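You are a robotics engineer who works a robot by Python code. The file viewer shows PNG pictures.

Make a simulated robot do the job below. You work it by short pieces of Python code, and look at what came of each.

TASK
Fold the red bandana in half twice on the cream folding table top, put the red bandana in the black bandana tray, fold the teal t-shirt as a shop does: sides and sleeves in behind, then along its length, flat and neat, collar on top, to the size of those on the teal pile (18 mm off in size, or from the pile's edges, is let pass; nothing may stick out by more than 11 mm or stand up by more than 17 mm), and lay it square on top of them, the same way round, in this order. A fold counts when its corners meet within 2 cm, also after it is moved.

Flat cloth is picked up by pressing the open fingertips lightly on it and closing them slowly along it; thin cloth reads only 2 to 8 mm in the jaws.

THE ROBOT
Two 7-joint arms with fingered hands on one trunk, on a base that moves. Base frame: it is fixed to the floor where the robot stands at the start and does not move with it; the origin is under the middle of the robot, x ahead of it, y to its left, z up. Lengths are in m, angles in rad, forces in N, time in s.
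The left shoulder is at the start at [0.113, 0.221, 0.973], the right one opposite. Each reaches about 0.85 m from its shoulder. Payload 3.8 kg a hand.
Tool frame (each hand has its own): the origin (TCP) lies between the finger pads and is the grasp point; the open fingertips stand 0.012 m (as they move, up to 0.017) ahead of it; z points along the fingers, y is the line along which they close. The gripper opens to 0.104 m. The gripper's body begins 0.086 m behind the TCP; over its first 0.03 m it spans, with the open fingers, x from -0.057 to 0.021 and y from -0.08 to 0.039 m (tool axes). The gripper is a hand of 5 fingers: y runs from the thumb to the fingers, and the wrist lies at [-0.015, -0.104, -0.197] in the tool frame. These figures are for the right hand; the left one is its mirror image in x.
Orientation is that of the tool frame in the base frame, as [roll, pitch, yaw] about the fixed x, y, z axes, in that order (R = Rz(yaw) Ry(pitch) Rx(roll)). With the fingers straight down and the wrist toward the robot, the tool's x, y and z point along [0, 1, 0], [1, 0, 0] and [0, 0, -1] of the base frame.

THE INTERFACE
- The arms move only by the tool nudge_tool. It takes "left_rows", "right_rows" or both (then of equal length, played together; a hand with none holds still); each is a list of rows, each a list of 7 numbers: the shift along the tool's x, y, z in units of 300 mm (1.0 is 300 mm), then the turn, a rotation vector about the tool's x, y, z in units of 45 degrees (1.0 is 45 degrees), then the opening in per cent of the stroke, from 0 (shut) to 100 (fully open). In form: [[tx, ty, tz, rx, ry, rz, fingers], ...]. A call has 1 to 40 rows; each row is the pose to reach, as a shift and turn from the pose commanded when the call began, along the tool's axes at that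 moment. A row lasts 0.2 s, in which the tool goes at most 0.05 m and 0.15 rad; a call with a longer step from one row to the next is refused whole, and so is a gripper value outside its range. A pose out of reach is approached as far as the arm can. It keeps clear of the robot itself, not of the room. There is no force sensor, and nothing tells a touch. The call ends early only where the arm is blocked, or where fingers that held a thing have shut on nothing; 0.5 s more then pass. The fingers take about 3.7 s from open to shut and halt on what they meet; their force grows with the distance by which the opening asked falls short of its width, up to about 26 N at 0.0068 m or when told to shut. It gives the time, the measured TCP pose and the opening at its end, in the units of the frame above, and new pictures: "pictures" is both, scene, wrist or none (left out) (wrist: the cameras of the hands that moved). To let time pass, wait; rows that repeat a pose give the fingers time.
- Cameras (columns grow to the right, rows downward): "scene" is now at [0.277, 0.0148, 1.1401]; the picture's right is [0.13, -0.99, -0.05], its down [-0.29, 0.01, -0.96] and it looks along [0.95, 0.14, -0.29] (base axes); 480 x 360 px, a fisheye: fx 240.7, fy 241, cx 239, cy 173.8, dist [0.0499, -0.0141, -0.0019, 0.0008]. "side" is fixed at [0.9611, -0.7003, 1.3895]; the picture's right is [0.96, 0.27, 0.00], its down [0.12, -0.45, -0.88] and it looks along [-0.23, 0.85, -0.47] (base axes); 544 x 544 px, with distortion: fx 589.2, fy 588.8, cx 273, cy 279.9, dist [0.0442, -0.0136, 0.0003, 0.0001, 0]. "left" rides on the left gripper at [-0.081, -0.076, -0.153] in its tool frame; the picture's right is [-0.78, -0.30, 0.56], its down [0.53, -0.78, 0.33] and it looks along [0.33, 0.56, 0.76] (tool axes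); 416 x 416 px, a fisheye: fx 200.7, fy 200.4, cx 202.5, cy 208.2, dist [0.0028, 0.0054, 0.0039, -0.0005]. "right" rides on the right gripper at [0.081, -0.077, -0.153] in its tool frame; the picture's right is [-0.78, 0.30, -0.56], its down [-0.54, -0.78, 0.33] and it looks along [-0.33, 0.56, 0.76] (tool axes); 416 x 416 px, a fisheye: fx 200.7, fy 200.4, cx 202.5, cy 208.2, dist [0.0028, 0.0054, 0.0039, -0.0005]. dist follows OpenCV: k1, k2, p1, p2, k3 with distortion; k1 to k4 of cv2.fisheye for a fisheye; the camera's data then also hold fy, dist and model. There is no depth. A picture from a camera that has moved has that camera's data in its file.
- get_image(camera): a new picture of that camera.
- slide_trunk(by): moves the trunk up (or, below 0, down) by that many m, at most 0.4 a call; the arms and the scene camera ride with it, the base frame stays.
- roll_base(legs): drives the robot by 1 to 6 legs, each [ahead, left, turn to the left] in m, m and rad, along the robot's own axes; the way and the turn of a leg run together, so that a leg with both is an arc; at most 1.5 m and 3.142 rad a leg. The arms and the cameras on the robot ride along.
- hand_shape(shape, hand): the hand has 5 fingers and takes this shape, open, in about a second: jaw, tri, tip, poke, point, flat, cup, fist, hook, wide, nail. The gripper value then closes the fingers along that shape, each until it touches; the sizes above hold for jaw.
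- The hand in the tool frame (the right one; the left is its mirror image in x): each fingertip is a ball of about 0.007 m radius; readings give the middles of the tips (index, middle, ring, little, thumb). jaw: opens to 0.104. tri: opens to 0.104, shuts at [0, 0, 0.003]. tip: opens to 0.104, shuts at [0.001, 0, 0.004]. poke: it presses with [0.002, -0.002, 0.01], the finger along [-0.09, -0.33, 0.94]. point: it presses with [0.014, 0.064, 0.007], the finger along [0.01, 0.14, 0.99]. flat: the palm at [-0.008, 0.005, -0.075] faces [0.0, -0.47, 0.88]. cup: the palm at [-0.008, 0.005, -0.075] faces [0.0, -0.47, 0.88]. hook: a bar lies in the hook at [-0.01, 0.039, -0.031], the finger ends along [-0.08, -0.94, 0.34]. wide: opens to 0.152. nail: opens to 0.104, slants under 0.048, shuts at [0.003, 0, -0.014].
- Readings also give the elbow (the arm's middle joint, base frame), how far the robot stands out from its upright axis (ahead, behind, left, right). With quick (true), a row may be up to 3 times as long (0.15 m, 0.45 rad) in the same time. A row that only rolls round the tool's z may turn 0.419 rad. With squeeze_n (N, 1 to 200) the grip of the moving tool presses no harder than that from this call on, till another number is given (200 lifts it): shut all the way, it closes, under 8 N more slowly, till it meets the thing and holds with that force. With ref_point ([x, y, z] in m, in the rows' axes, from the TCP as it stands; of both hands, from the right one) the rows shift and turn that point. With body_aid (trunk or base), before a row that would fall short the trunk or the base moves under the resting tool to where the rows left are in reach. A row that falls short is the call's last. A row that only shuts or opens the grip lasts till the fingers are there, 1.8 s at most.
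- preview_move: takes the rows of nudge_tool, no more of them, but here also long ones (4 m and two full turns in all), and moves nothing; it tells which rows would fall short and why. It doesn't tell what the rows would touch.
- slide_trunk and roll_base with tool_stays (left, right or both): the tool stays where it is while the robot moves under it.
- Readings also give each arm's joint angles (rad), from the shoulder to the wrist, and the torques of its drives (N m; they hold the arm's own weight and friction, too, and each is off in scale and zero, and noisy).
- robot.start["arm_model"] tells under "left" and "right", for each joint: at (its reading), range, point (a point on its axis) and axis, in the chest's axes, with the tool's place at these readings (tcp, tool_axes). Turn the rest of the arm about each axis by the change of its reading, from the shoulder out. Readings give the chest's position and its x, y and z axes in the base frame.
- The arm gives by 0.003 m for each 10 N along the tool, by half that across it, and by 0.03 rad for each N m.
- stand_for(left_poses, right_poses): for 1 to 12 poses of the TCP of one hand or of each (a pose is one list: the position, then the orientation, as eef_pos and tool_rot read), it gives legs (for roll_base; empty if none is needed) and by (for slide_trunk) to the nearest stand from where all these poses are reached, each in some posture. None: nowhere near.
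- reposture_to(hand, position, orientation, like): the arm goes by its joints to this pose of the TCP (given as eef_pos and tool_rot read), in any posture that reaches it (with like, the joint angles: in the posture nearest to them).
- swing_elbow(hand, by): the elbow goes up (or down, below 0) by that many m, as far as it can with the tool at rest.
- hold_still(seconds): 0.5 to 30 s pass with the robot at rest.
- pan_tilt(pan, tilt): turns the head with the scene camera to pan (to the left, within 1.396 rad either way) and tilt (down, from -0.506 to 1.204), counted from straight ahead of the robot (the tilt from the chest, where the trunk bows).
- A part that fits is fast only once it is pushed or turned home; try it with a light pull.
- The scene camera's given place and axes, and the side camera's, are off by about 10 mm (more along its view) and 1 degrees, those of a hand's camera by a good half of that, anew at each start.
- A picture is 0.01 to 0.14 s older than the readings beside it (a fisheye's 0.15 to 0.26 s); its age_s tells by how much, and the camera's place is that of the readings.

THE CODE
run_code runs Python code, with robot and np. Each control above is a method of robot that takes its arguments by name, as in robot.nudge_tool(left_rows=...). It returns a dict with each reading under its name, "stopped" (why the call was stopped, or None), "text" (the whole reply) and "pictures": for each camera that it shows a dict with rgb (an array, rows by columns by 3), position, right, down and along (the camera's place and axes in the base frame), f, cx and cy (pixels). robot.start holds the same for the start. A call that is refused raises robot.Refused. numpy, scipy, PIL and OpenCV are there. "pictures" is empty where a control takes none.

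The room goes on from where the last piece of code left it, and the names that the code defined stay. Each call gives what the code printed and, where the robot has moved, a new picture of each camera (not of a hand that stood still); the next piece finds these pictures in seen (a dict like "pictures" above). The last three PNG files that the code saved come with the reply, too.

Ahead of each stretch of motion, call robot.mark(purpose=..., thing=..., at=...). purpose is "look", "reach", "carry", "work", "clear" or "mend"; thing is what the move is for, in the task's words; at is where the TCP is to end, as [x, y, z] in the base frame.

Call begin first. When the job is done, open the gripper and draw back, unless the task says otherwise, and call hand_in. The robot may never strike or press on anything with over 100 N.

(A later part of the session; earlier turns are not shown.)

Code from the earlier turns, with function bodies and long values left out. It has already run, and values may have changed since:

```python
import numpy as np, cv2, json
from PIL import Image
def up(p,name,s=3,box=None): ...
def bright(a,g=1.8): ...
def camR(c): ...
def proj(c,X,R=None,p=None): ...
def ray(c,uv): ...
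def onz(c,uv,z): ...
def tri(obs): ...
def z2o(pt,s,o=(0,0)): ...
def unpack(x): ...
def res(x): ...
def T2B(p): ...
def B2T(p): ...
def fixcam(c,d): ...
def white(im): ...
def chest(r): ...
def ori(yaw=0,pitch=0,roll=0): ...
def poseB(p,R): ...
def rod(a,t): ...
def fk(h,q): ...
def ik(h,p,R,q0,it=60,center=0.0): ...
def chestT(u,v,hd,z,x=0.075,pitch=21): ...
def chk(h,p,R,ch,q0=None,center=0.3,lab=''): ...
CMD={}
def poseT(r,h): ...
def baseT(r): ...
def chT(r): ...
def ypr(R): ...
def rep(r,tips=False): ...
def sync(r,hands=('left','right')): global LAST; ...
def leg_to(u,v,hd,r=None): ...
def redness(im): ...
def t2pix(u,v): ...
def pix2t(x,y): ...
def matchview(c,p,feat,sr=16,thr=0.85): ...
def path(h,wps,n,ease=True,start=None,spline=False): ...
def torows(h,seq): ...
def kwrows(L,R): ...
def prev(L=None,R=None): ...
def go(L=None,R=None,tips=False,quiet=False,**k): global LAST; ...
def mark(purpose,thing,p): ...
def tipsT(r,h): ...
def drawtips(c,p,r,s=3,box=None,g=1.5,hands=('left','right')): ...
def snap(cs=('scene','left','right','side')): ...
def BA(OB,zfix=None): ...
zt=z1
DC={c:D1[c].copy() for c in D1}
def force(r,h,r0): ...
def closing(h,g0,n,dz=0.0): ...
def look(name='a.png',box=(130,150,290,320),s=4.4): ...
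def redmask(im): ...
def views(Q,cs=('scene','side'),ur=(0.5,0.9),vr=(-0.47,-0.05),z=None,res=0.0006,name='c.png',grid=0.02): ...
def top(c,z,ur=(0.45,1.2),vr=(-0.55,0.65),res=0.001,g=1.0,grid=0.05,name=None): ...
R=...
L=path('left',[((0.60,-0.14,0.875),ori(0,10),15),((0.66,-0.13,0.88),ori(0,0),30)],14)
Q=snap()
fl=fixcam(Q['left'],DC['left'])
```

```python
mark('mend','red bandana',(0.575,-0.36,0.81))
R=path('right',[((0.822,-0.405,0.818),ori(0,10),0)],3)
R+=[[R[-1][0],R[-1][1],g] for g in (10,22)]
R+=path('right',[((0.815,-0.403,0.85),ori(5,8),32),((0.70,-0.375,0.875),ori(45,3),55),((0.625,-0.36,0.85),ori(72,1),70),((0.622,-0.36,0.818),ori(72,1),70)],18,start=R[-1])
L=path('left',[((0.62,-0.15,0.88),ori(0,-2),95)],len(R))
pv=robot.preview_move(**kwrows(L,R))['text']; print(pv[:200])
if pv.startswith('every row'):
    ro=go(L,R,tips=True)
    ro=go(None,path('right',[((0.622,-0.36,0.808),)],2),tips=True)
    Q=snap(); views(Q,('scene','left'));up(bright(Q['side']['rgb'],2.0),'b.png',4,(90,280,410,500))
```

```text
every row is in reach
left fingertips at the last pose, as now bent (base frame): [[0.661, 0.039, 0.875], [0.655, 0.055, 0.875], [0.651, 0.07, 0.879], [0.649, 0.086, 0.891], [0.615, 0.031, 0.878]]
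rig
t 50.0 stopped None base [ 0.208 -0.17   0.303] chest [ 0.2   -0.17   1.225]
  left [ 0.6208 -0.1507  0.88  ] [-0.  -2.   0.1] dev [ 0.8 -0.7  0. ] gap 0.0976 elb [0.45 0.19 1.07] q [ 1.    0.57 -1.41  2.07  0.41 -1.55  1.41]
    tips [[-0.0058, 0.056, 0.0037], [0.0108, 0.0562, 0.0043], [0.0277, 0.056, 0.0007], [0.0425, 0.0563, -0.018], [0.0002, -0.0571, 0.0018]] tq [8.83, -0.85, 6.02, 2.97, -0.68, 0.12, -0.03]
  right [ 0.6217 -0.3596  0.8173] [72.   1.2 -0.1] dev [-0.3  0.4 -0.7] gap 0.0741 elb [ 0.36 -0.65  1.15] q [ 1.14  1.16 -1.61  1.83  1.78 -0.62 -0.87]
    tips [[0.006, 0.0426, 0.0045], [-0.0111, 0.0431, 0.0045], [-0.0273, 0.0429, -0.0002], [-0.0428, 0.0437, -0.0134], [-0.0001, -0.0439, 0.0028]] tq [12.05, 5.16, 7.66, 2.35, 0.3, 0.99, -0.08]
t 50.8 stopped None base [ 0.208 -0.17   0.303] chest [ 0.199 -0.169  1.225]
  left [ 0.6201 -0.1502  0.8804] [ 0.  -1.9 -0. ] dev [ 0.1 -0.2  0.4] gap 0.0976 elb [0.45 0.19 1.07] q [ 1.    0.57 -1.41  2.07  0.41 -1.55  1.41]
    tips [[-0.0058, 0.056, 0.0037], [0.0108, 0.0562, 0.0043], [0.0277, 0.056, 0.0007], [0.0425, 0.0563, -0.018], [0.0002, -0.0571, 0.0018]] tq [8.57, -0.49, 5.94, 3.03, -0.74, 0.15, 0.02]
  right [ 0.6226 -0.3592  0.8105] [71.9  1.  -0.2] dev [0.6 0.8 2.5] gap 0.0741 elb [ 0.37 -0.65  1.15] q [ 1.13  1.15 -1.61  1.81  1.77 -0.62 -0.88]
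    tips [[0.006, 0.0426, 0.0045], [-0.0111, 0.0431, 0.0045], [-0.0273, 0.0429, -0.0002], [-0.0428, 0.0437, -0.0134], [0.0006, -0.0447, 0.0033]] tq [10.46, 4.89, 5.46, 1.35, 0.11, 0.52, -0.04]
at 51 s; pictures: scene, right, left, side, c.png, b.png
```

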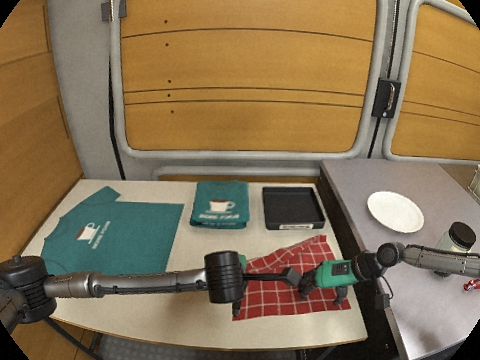

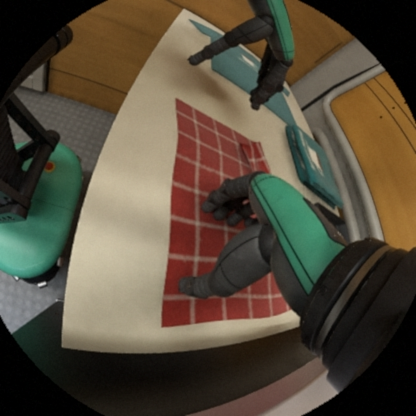

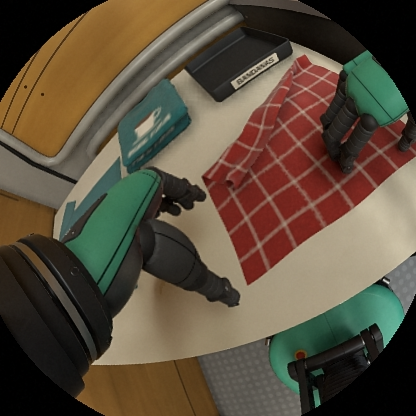

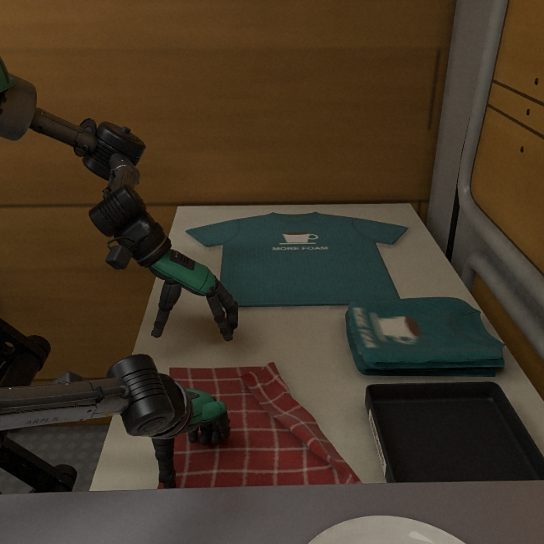

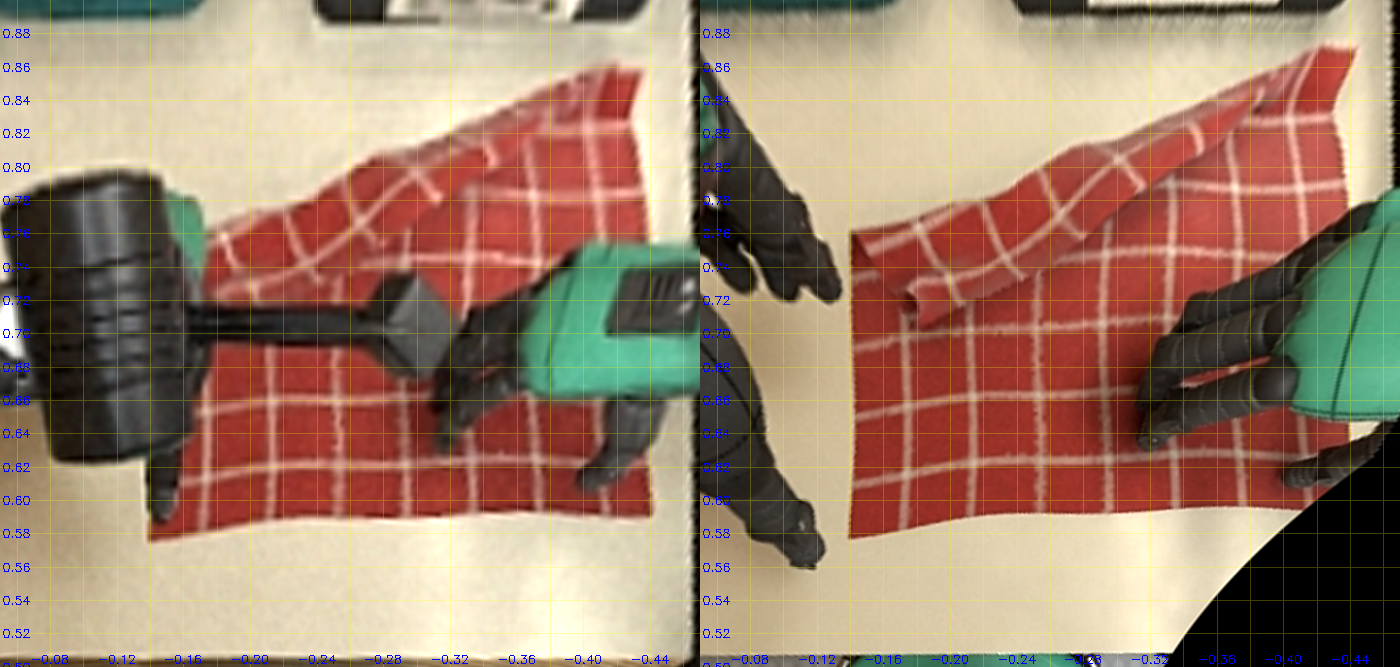

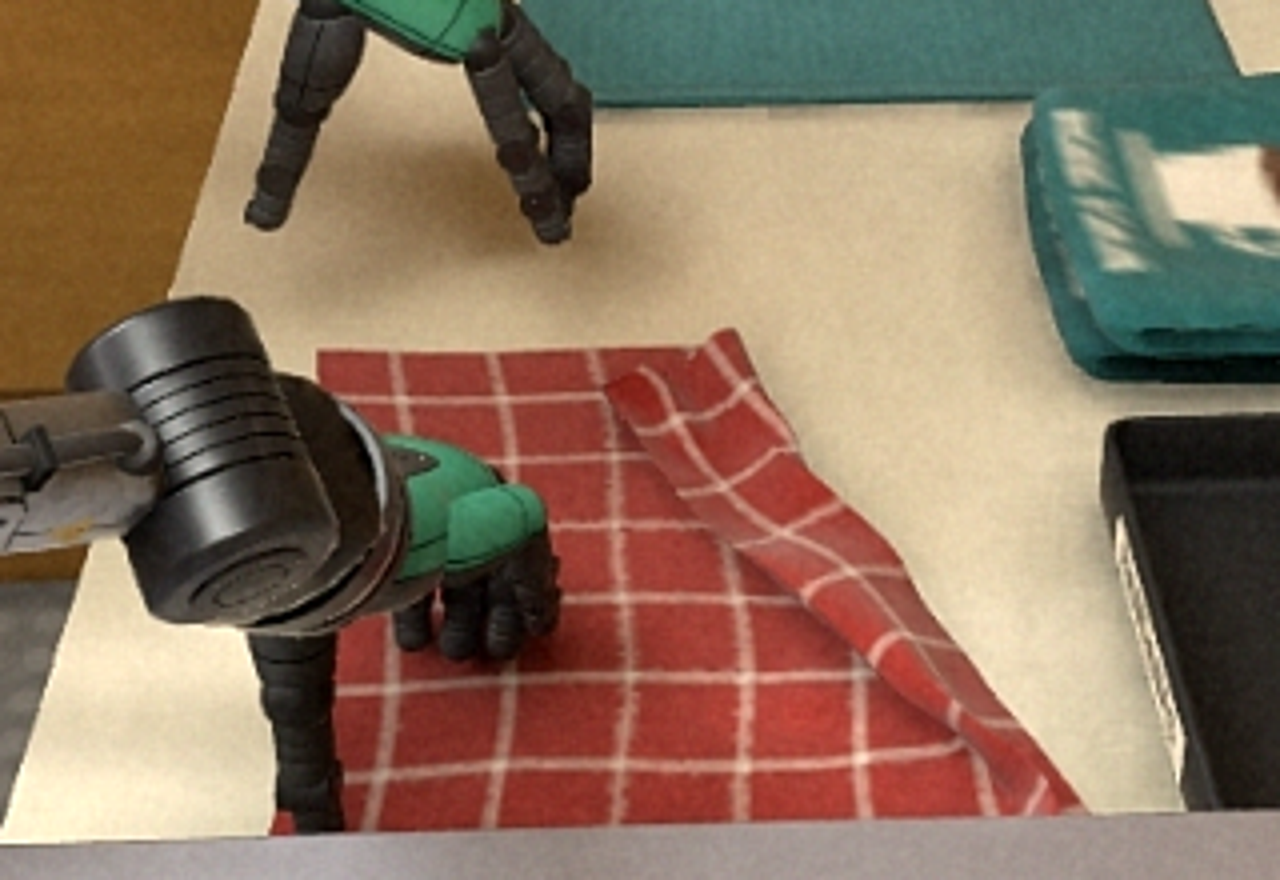

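```python
mark('mend','red bandana',(0.69,-0.18,0.82))
R=path('right',[((0.578,-0.35,0.8075),)],8)
L=path('left',[((0.578,-0.185,0.85),),((0.575,-0.195,0.8245),)],8)
rp=go(L,R)
L=path('left',[((0.69,-0.18,0.8245),)],9)
rp=go(L,None,tips=True)
Q=snap(); views(Q,('scene','left'));up(bright(Q['side']['rgb'],2.0),'b.png',4,(90,280,410,500))
```

```text
t 52.8 stopped None base [ 0.208 -0.17   0.303] chest [ 0.199 -0.17   1.225]
  left [ 0.5745 -0.195   0.824 ] [-0.  -2.   0.1] dev [-0.5  0.  -0.5] gap 0.0976 elb [0.45 0.15 1.04] q [ 0.91  0.43 -1.54  2.    0.24 -1.57  1.54]
  right [ 0.5794 -0.3506  0.81  ] [72.1  0.8 -0.4] dev [ 1.4 -0.6  2.5] gap 0.0723 elb [ 0.35 -0.66  1.16] q [ 1.11  1.23 -1.64  1.97  1.62 -0.56 -0.74]
t 55.1 stopped None base [ 0.208 -0.17   0.303] chest [ 0.199 -0.17   1.226]
  left [ 0.6903 -0.1798  0.8245] [ 0.  -2.1  0. ] dev [0.3 0.2 0. ] gap 0.0976 elb [0.47 0.14 1.06] q [ 1.    0.4  -1.43  1.68  0.39 -1.34  1.34]
    tips [[-0.0058, 0.056, 0.0037], [0.0108, 0.0562, 0.0043], [0.0277, 0.056, 0.0007], [0.0425, 0.0563, -0.018], [0.0002, -0.0571, 0.0018]] tq [10.27, -1.1, 6.19, 3.2, -0.73, 0.25, 0.04]
  right [ 0.5788 -0.3505  0.8099] [72.   0.7 -0.3] dev [ 0.8 -0.5  2.4] gap 0.0723 elb [ 0.35 -0.66  1.16] q [ 1.11  1.23 -1.64  1.98  1.62 -0.56 -0.74]
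    tips [[0.0063, 0.043, 0.0039], [-0.0107, 0.0442, 0.003], [-0.0273, 0.0429, -0.0002], [-0.0428, 0.0437, -0.0134], [-0.0001, -0.0441, 0.0027]] tq [8.56, 4.89, 5.5, 1.63, 0.27, 1.01, -0.18]
at 55 s; pictures: scene, right, left, side, c.png, b.png
```

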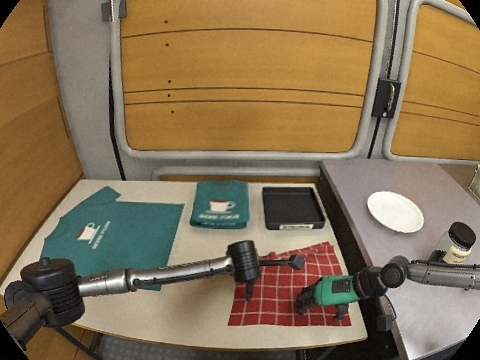

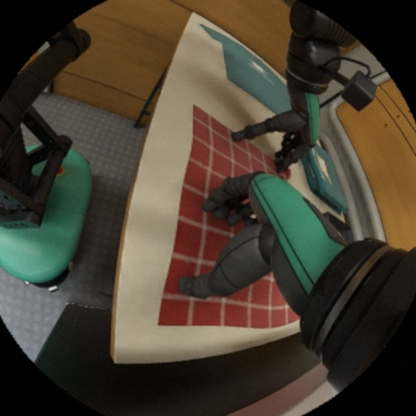

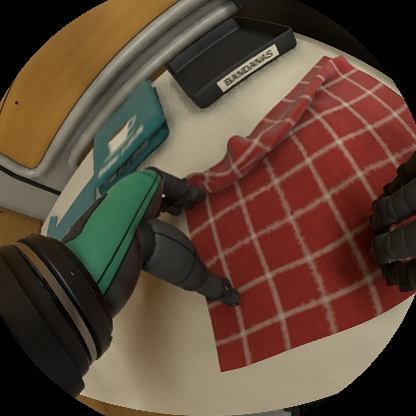

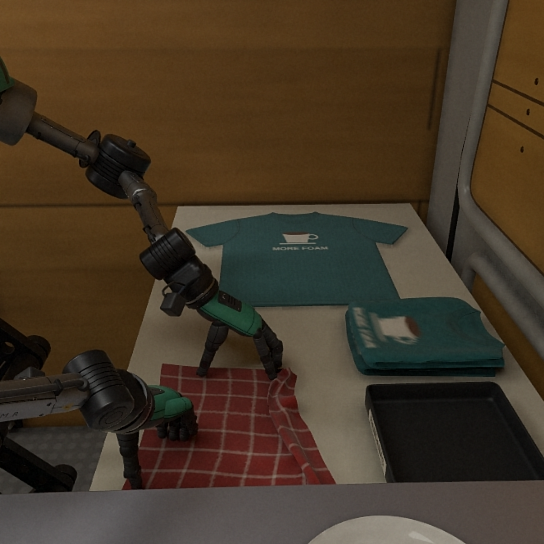

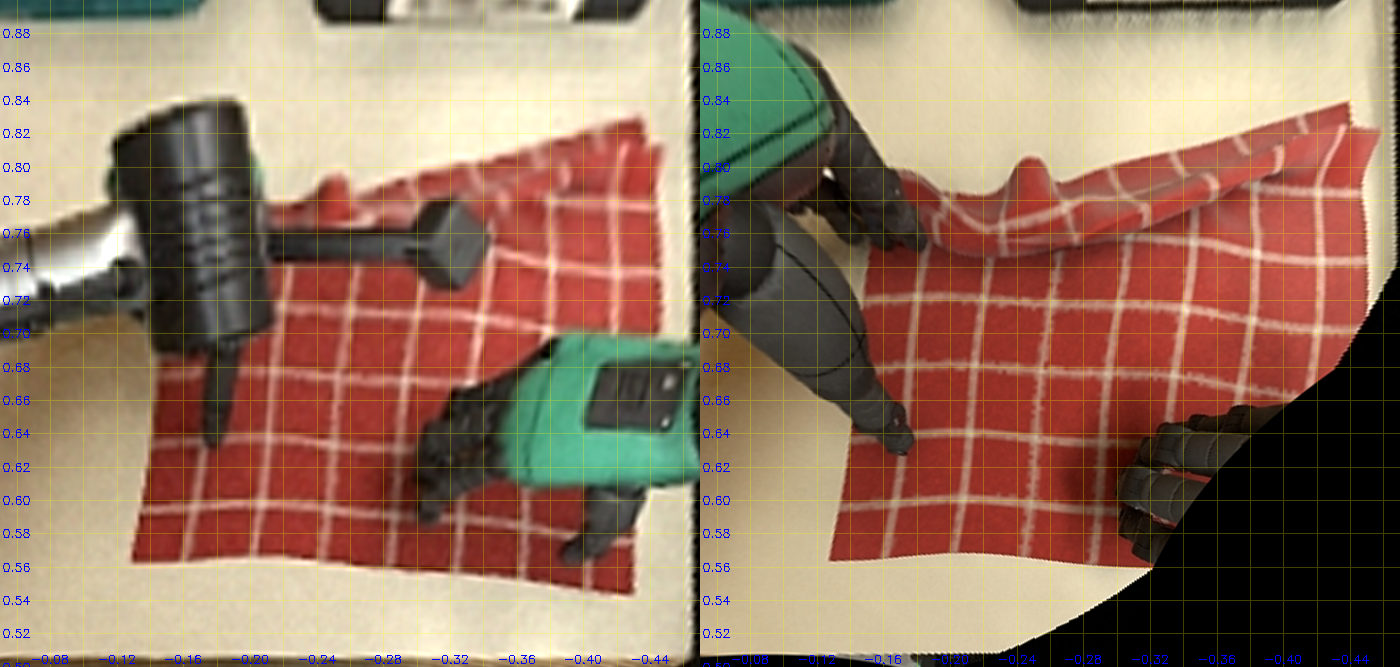

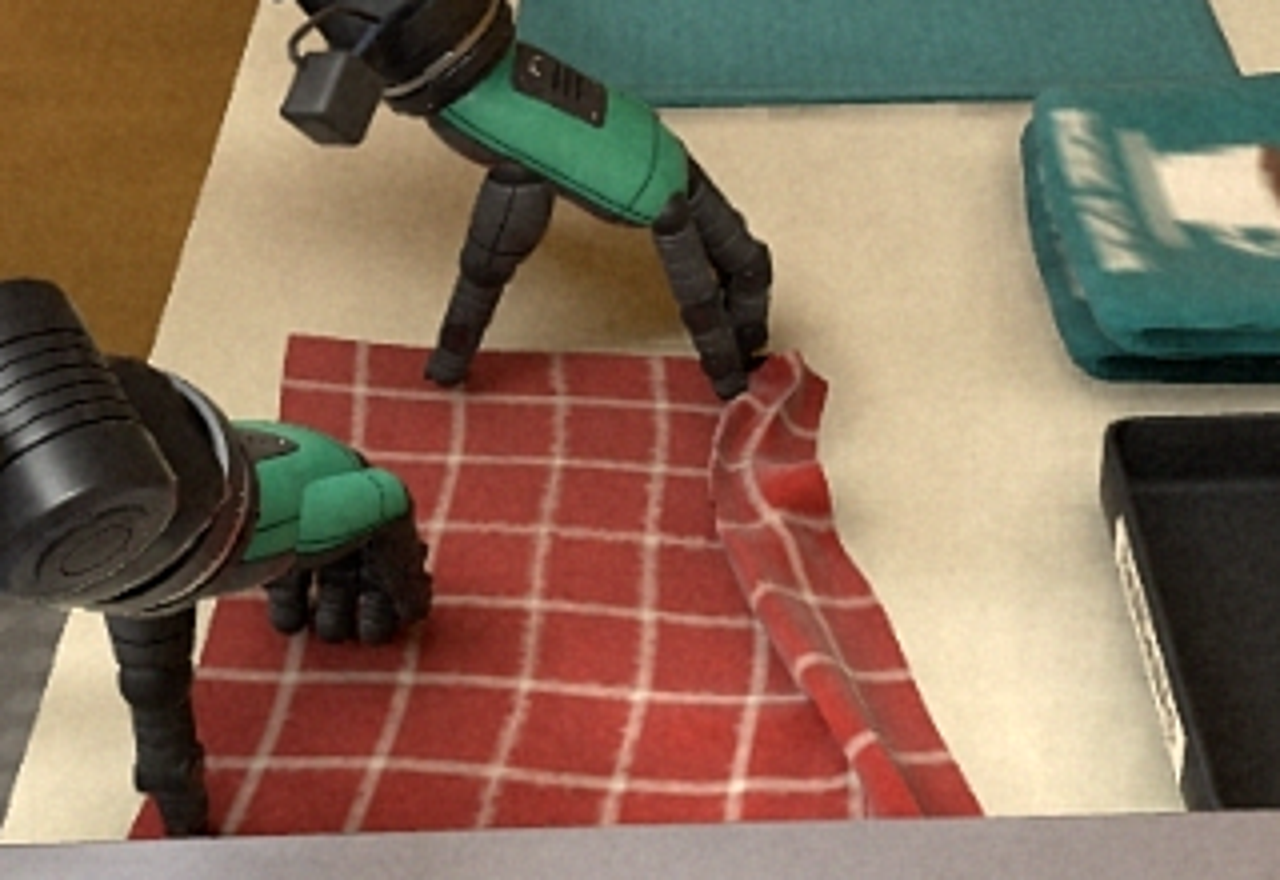

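```python
L=path('left',[((0.79,-0.185,0.8235),)],8)
rp=go(L,None,tips=True)
Q=snap(); views(Q,('scene','left'));up(bright(Q['side']['rgb'],2.0),'b.png',6,(200,320,410,500))
```

```text
t 57.4 stopped None base [ 0.208 -0.17   0.303] chest [ 0.199 -0.17   1.226]
  left [ 0.7898 -0.185   0.8238] [ 0.  -2.1 -0.1] dev [-0.2 -0.   0.3] gap 0.0976 elb [0.49 0.09 1.08] q [ 1.1   0.21 -1.37  1.22  0.5  -1.14  1.13]
    tips [[-0.0058, 0.056, 0.0037], [0.0108, 0.0562, 0.0043], [0.0277, 0.056, 0.0007], [0.0425, 0.0563, -0.018], [0.0002, -0.0571, 0.0018]] tq [11.97, -2.6, 5.78, 2.62, -0.59, 0.37, -0.02]
  right [ 0.5786 -0.3501  0.8096] [72.   0.7 -0.3] dev [ 0.6 -0.1  2.1] gap 0.0718 elb [ 0.35 -0.66  1.16] q [ 1.1   1.23 -1.64  1.97  1.62 -0.56 -0.74]
    tips [[0.0063, 0.043, 0.0039], [-0.0107, 0.0442, 0.003], [-0.0273, 0.0429, -0.0002], [-0.0428, 0.0437, -0.0134], [0.0002, -0.0451, 0.0028]] tq [8.48, 4.73, 4.86, 1.98, 0.16, 0.62, -0.07]
at 57 s; pictures: scene, left, side, c.png, b.png
```

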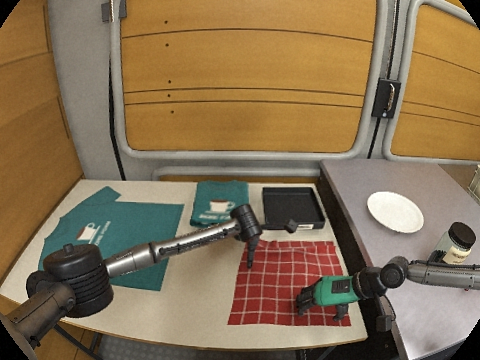

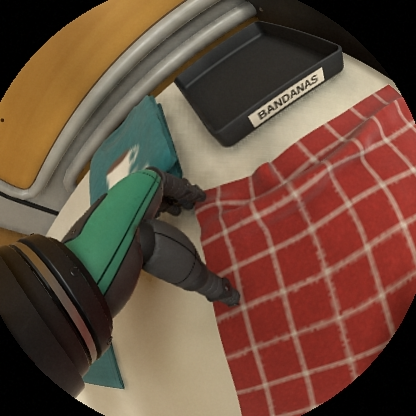

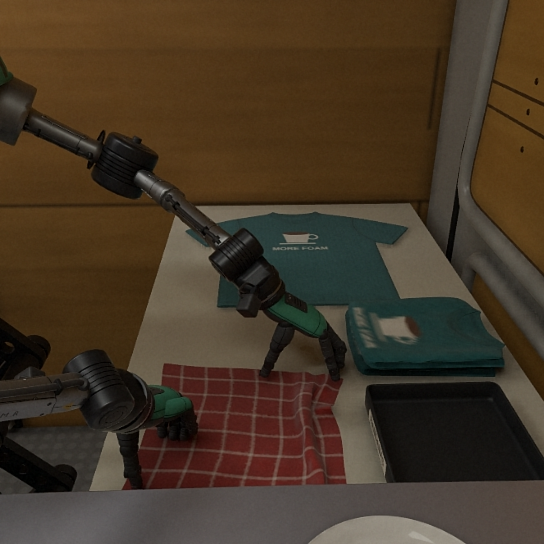

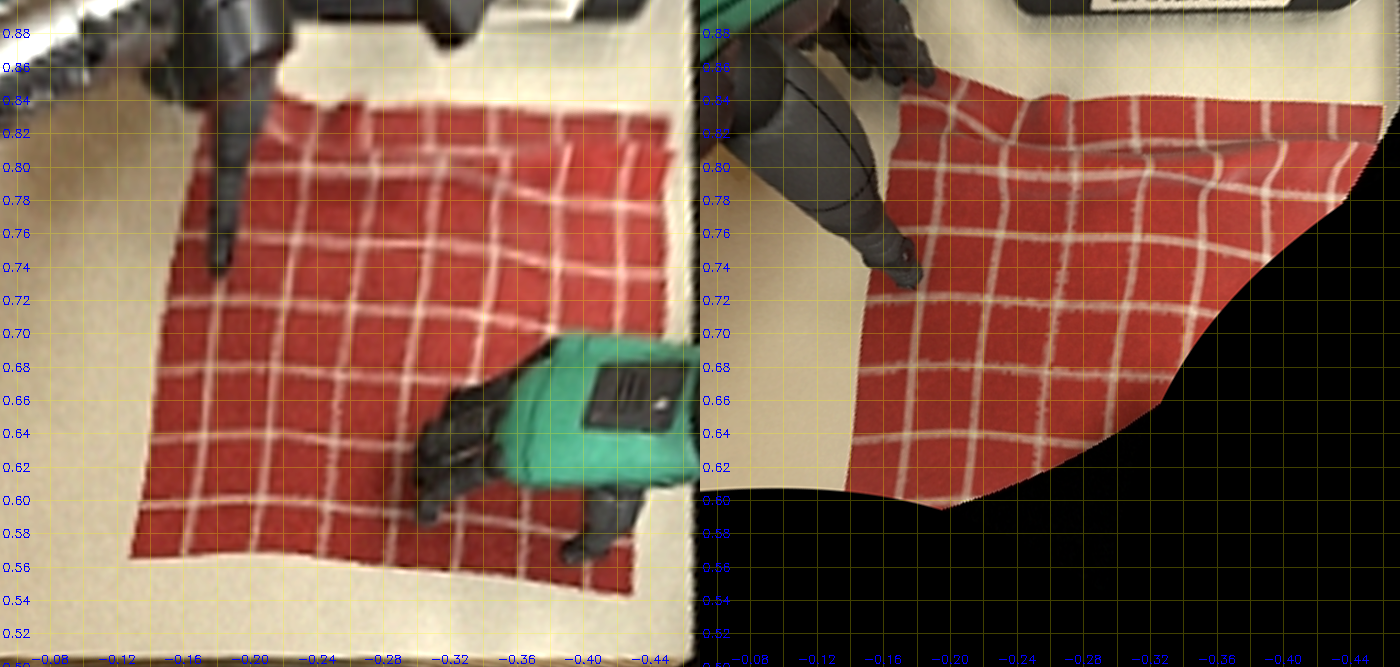

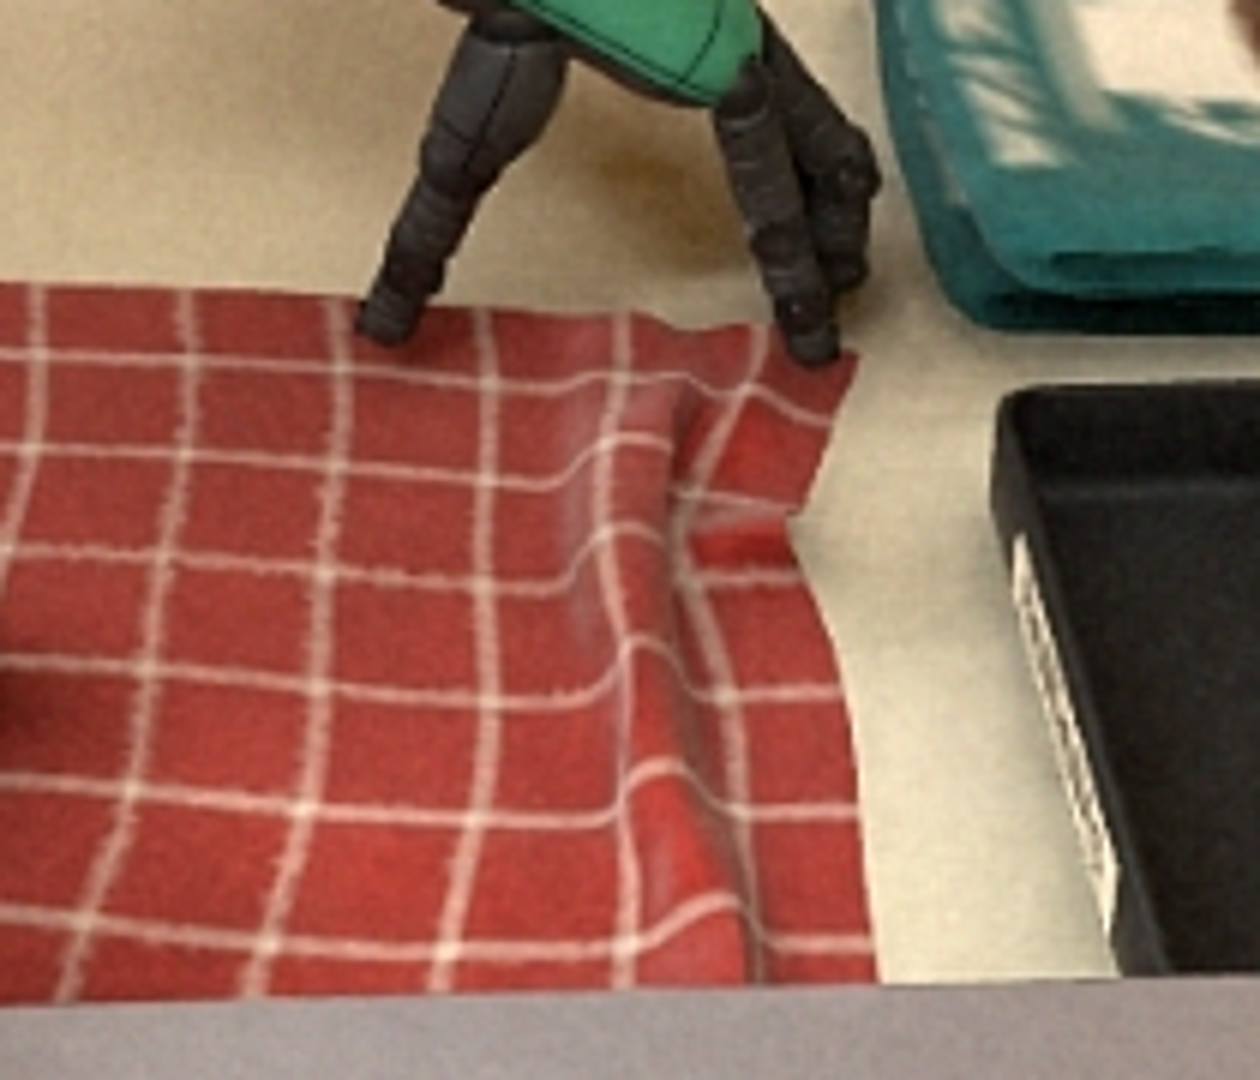

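```python
mark('reach','red bandana',(0.70,-0.415,0.81))
L=path('left',[((0.785,-0.185,0.85),ori(-2,-1),88),((0.716,-0.183,0.848),ori(-7,1),55)],13)
R=path('right',[((0.585,-0.352,0.84),ori(68,1),68),((0.65,-0.39,0.855),ori(25,1),60),((0.698,-0.415,0.84),ori(-3,1),55)],13)
rq=go(L,R,tips=True)
Q=snap(); views(Q,('left','right'))
```

```text
t 60.5 stopped None base [ 0.208 -0.17   0.303] chest [ 0.199 -0.17   1.226]
  left [ 0.717  -0.1834  0.8477] [-7.   1.1  0.1] dev [ 1.  -0.4 -0.3] gap 0.0571 elb [0.47 0.14 1.07] q [ 1.05  0.41 -1.41  1.66  0.42 -1.25  1.21]
    tips [[-0.0061, 0.0349, 0.0037], [0.01, 0.0365, 0.0041], [0.0277, 0.036, 0.001], [0.0421, 0.0382, -0.0124], [0.0006, -0.0357, 0.0027]] tq [10.47, -1.87, 6.54, 2.85, -0.58, 0.25, -0.05]
  right [ 0.6984 -0.4147  0.8392] [-3.1  1.2  0. ] dev [ 0.4  0.3 -0.8] gap 0.0571 elb [ 0.37 -0.64  1.14] q [ 1.06  1.13 -1.47  1.95  0.52 -0.94  1.23]
    tips [[0.007, 0.0347, 0.0045], [-0.0107, 0.0357, 0.0044], [-0.0288, 0.0373, 0.001], [-0.0431, 0.0378, -0.0116], [-0.0005, -0.0366, 0.0028]] tq [12.06, 6.14, 8.53, 2.16, -0.44, 0.69, 0.04]
at 61 s; pictures: scene, right, left, side, c.png
```

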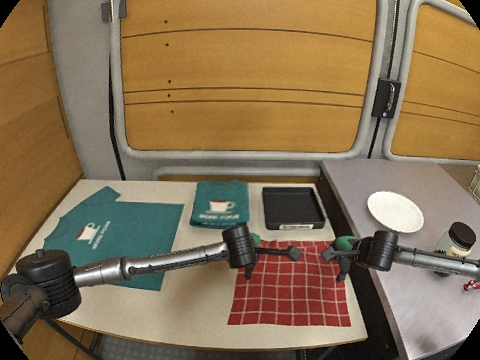

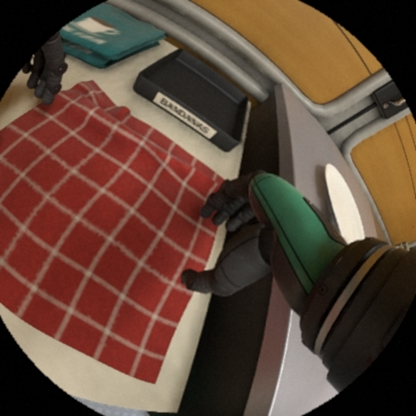

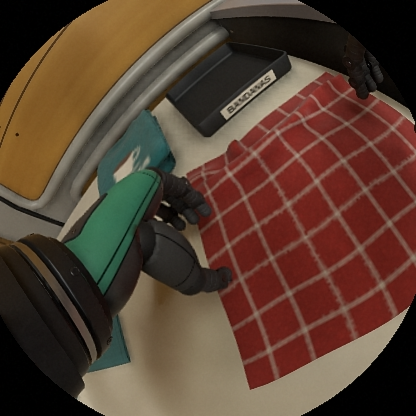

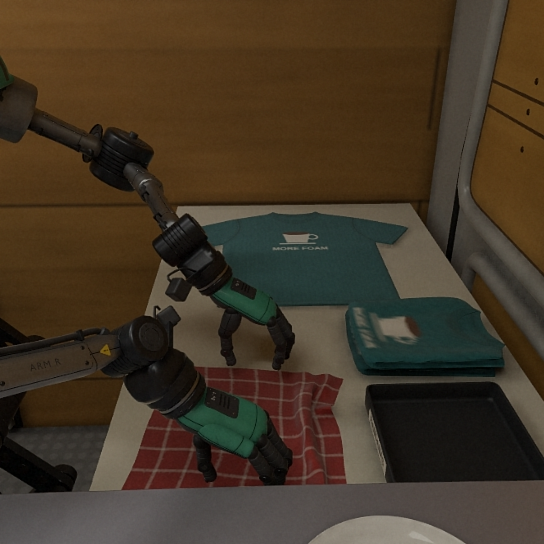

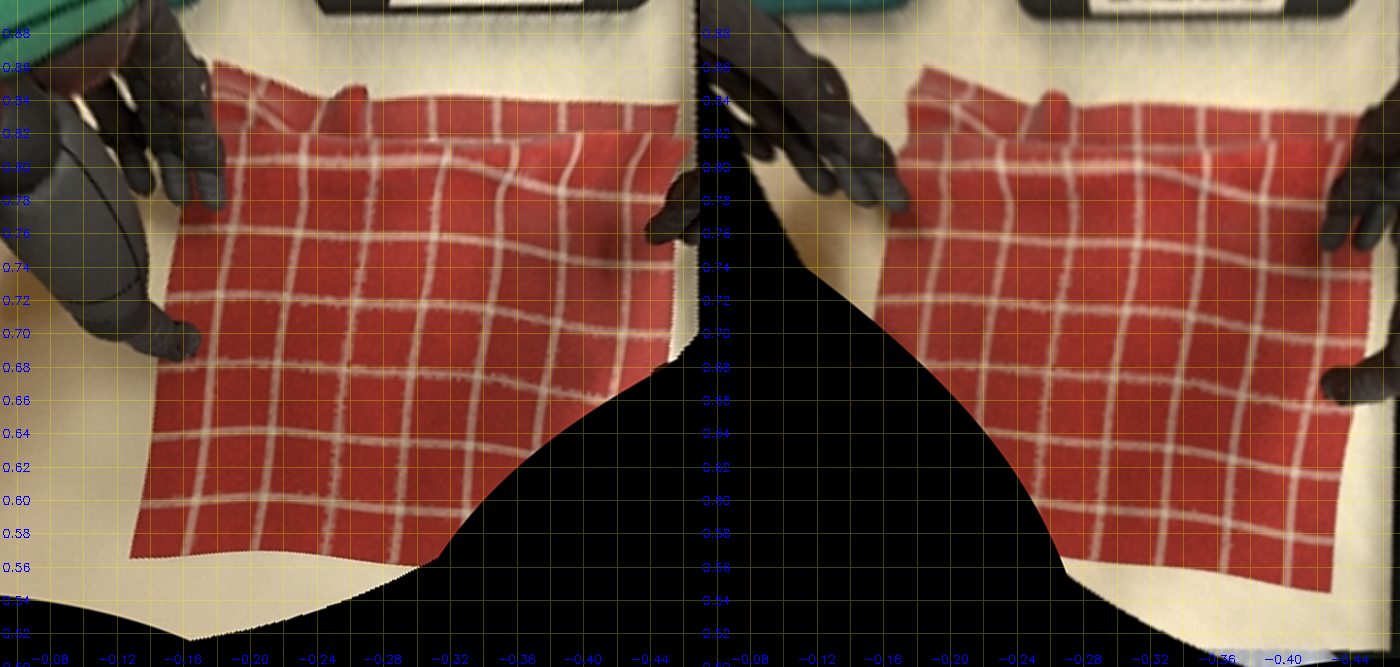

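```python
ZO={'left':0.007,'right':0.0}
def cam(Q,c):
    f=fixcam(Q[c],DC[c])
    if c in ZO: f['position']=f['position']-np.array([0,0,ZO[c]])
    return f
def views(Q,cs=('scene','side'),ur=(0.5,0.9),vr=(-0.47,-0.05),z=None,res=0.0006,name='c.png',grid=0.02):
    ims=[top(cam(Q,c),zt+.001 if z is None else z,ur=ur,vr=vr,g=2.0 if c=='side' else 1.25,res=res,grid=grid) for c in cs]
    Image.fromarray(np.hstack(ims)).save(name)
pl=np.array((0.7165,-0.183,0.8140)); pr=np.array((0.6925,-0.419,0.8058))
L=path('left',[(pl,ori(-7,0.5))],5); R=path('right',[(pr,ori(-3,0.5))],5)
r=go(L,R,tips=True,squeeze_n=18)
L=[[pl,CMD['left'][1],g] for g in (50,45,40,35,30,25,20)]; R=[[pr,CMD['right'][1],g] for g in (50,45,40,35,30,25,20)]
r=go(L,R,tips=True)
Q=look('a.png'); up(bright(Q['side']['rgb'],2.0),'b.png',5,(120,310,380,500))
```

```text
t 62.2 stopped None base [ 0.208 -0.17   0.303] chest [ 0.198 -0.169  1.226]
  left [ 0.717  -0.1838  0.8182] [-7.   0.6 -0. ] dev [ 0.5 -0.8  4.2] gap 0.0573 elb [0.47 0.14 1.06] q [ 1.03  0.39 -1.45  1.59  0.39 -1.18  1.23]
    tips [[-0.0061, 0.0349, 0.0037], [0.0117, 0.0352, 0.0033], [0.0277, 0.036, 0.001], [0.0421, 0.0382, -0.0124], [-0.0001, -0.0372, 0.0029]] tq [8.02, -0.04, 3.92, 1.83, 0.05, -0.03, -0.11]
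  right [ 0.6929 -0.4182  0.8102] [-3.   0.6  0. ] dev [0.4 0.8 4.4] gap 0.0564 elb [ 0.37 -0.64  1.13] q [ 1.01  1.11 -1.49  1.89  0.47 -0.89  1.25]
    tips [[0.007, 0.0347, 0.0045], [-0.0107, 0.0357, 0.0044], [-0.0288, 0.0373, 0.001], [-0.0431, 0.0378, -0.0116], [-0.001, -0.0354, 0.0027]] tq [9.05, 6.32, 3.71, 1.89, 0.12, 0.25, -0.15]
t 63.8 stopped stopped in row 2 (left hand): the held thing left the tool; the commanded pose is now the measured one base [ 0.208 -0.17   0.303] chest [ 0.199 -0.17   1.226]
  left [ 0.7185 -0.1848  0.8189] [-7.1  0.9 -0.1] dev [ 2.  -1.8  4.9] gap 0.0496 elb [0.47 0.14 1.06] q [ 1.03  0.39 -1.45  1.59  0.39 -1.18  1.23]
    tips [[-0.0058, 0.034, 0.0038], [0.0117, 0.0326, 0.0035], [0.0284, 0.0309, 0.0004], [0.0439, 0.0317, -0.0116], [0.0004, -0.0318, 0.0041]] tq [9.13, -1.01, 5.16, 2.96, -0.39, 0.06, 0.02]
  right [ 0.6946 -0.4181  0.8095] [-3.   1.1  0.1] dev [2.1 0.9 3.7] gap 0.0283 elb [ 0.37 -0.64  1.13] q [ 1.    1.11 -1.48  1.89  0.45 -0.88  1.26]
    tips [[0.0066, 0.0199, 0.0038], [-0.0107, 0.022, 0.003], [-0.0277, 0.0177, 0.0011], [-0.0429, 0.0193, -0.0114], [-0.0003, -0.0172, 0.0027]] tq [10.41, 5.89, 5.52, 1.84, -0.05, 0.42, -0.17]
time_s: 63.8
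left_eef_pos: [0.7411, 0.0333, 0.8189]
left_tool_rot: [3.126, 0.002, 1.744]
left_finger_gap: 0.0496
left_shape: jaw
left_fingertips: [[-0.0058, 0.034, 0.0038], [0.0117, 0.0326, 0.0035], [0.0284, 0.0309, 0.0004], [0.0439, 0.0317, -0.0116], [0.0004, -0.0318, 0.0041]]
left_joint angles: [1.028, 0.393, -1.449, 1.593, 0.386, -1.183, 1.23]
left_joint torques: [9.13, -1.01, 5.16, 2.96, -0.39, 0.06, 0.02]
left_elbow: [0.4109, 0.2681, 1.065]
right_eef_pos: [0.7865, -0.1967, 0.8095]
right_tool_rot: [3.122, -0.002, 1.815]
right_finger_gap: 0.0283
right_shape: jaw
right_fingertips: [[0.0066,
at 64 s; pictures: scene, right, left, side, a.png, b.png
```

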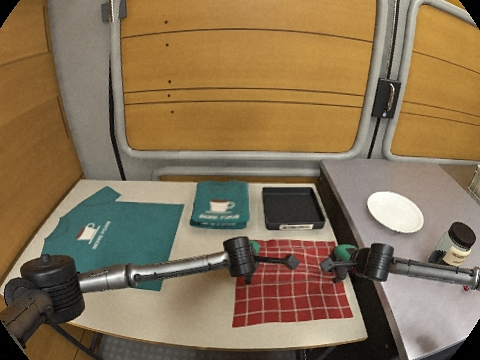

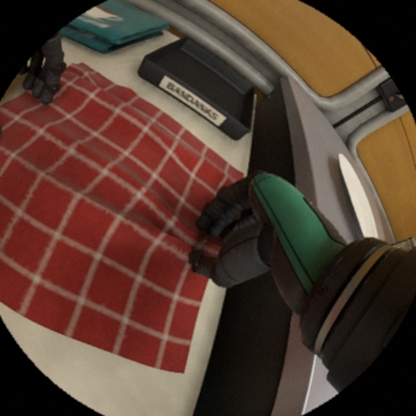

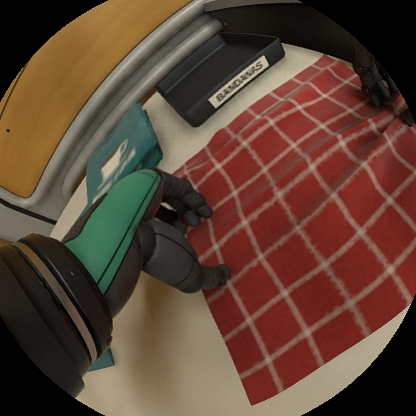

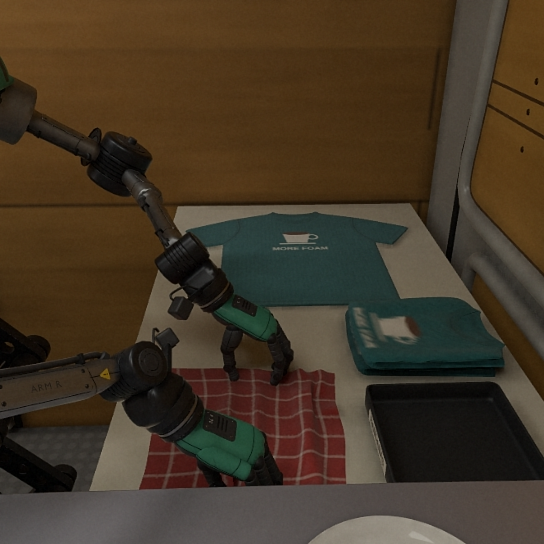

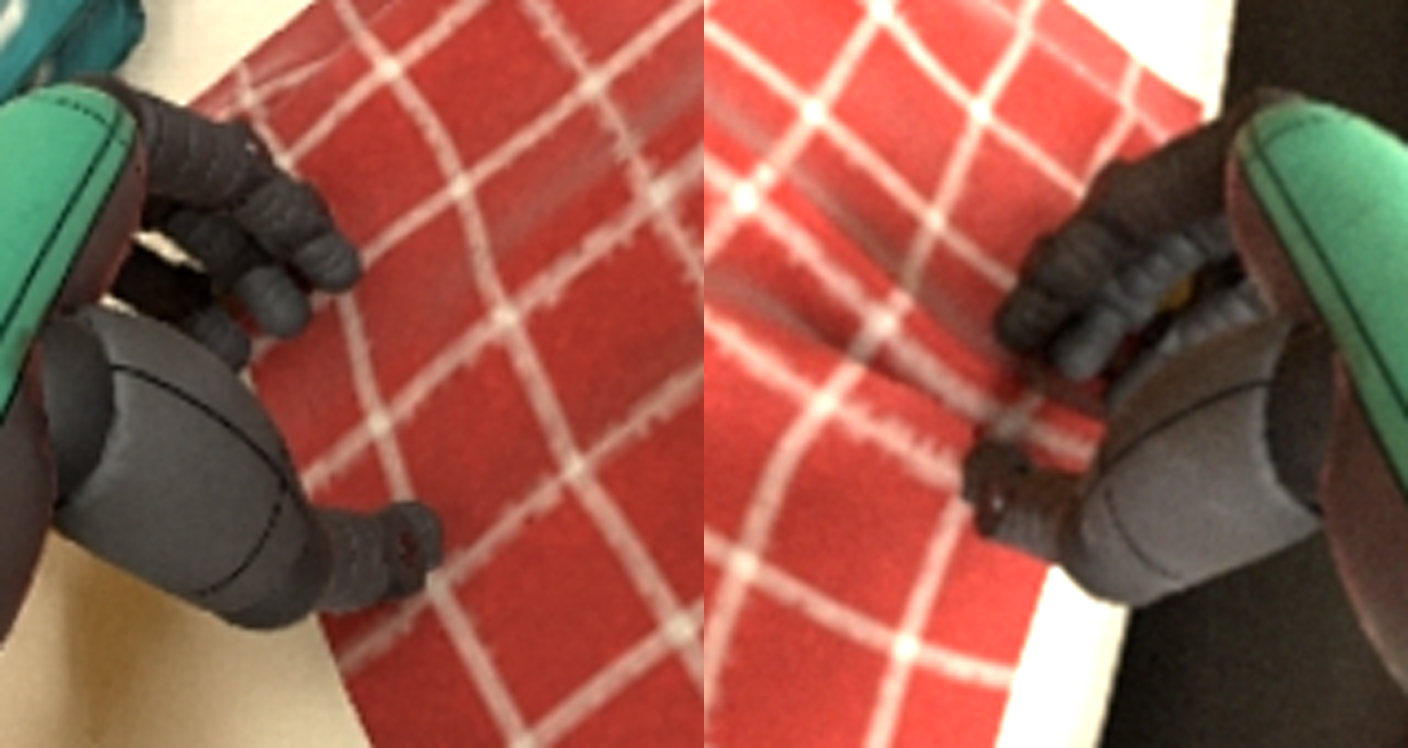

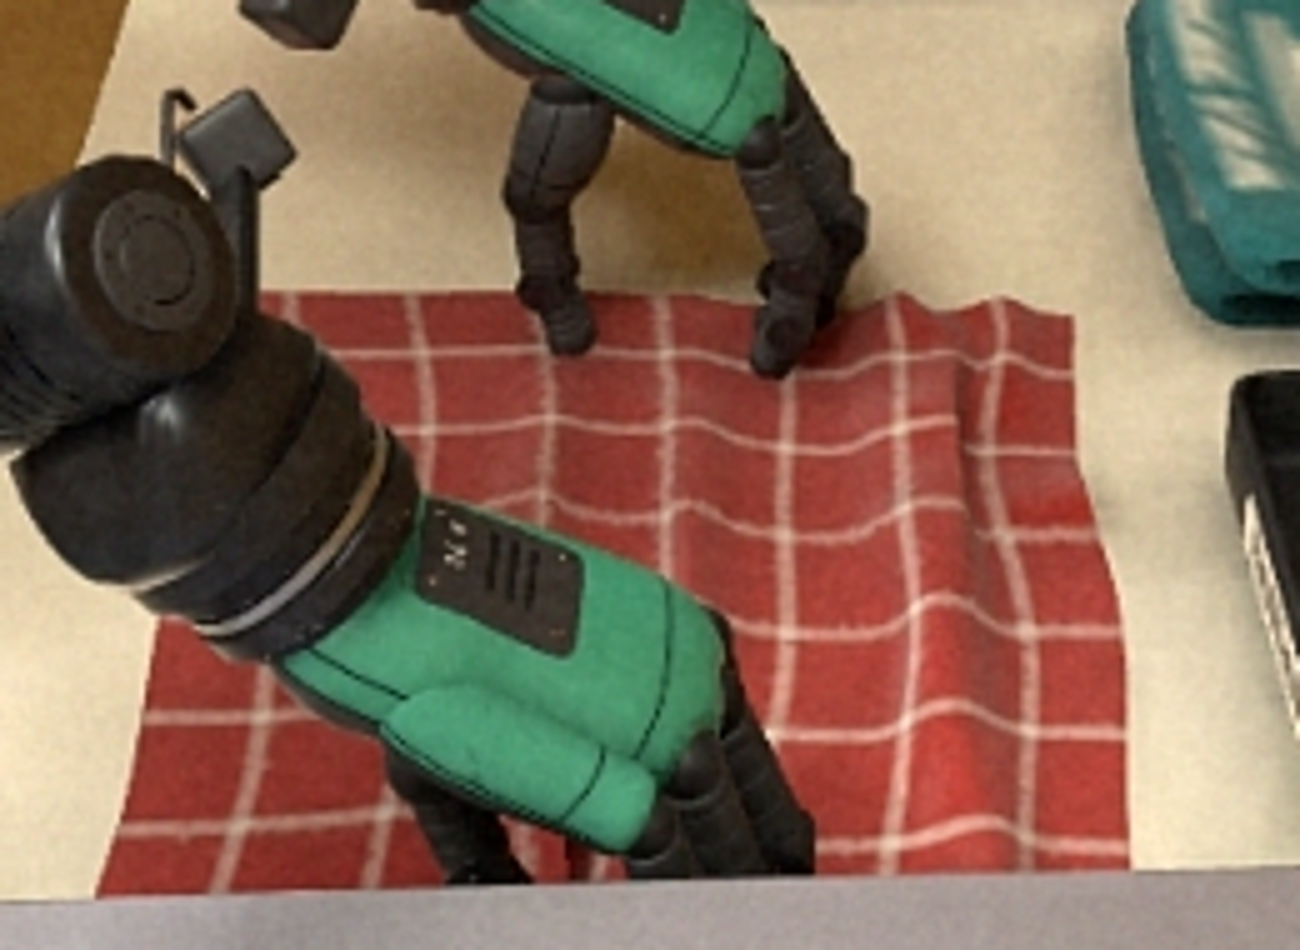

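```python
sync(r)
pl=np.array((0.718,-0.1845,0.8150)); pr=np.array((0.694,-0.4185,0.8068))
L=[[pl,ori(-7,0.5),0]]*3; R=[[pr,ori(-3,0.5),0]]*3
r=go(L,R,tips=True)
Q=look('a.png'); up(bright(Q['side']['rgb'],2.0),'b.png',5,(120,310,380,500))
```

```text
t 65.3 stopped None base [ 0.208 -0.17   0.303] chest [ 0.198 -0.17   1.226]
  left [ 0.7184 -0.1844  0.8189] [-7.1  1.  -0.4] dev [0.4 0.1 3.9] gap 0.0165 elb [0.47 0.14 1.06] q [ 1.03  0.39 -1.44  1.59  0.39 -1.18  1.23]
    tips [[-0.0058, 0.013, 0.005], [0.0114, 0.0146, 0.0036], [0.0282, 0.0138, 0.0007], [0.0428, 0.0202, -0.0121], [0.0001, -0.0228, 0.0022]] tq [6.85, 0.59, 2.88, 1.66, 0.43, -0.29, -0.19]
  right [ 0.6936 -0.4181  0.8085] [-2.9  0.9  0.2] dev [-0.4  0.4  1.7] gap 0.0137 elb [ 0.37 -0.64  1.13] q [ 1.    1.11 -1.48  1.89  0.46 -0.88  1.26]
    tips [[0.0052, 0.0099, 0.0025], [-0.0128, 0.0111, 0.0019], [-0.027, 0.0109, 0.0011], [-0.043, 0.0128, -0.0117], [0.0013, -0.0029, -0.001]] tq [9.94, 6.7, 5.44, 1.7, -0.02, 0.1, -0.14]
at 66 s; pictures: scene, right, left, side, a.png, b.png
```

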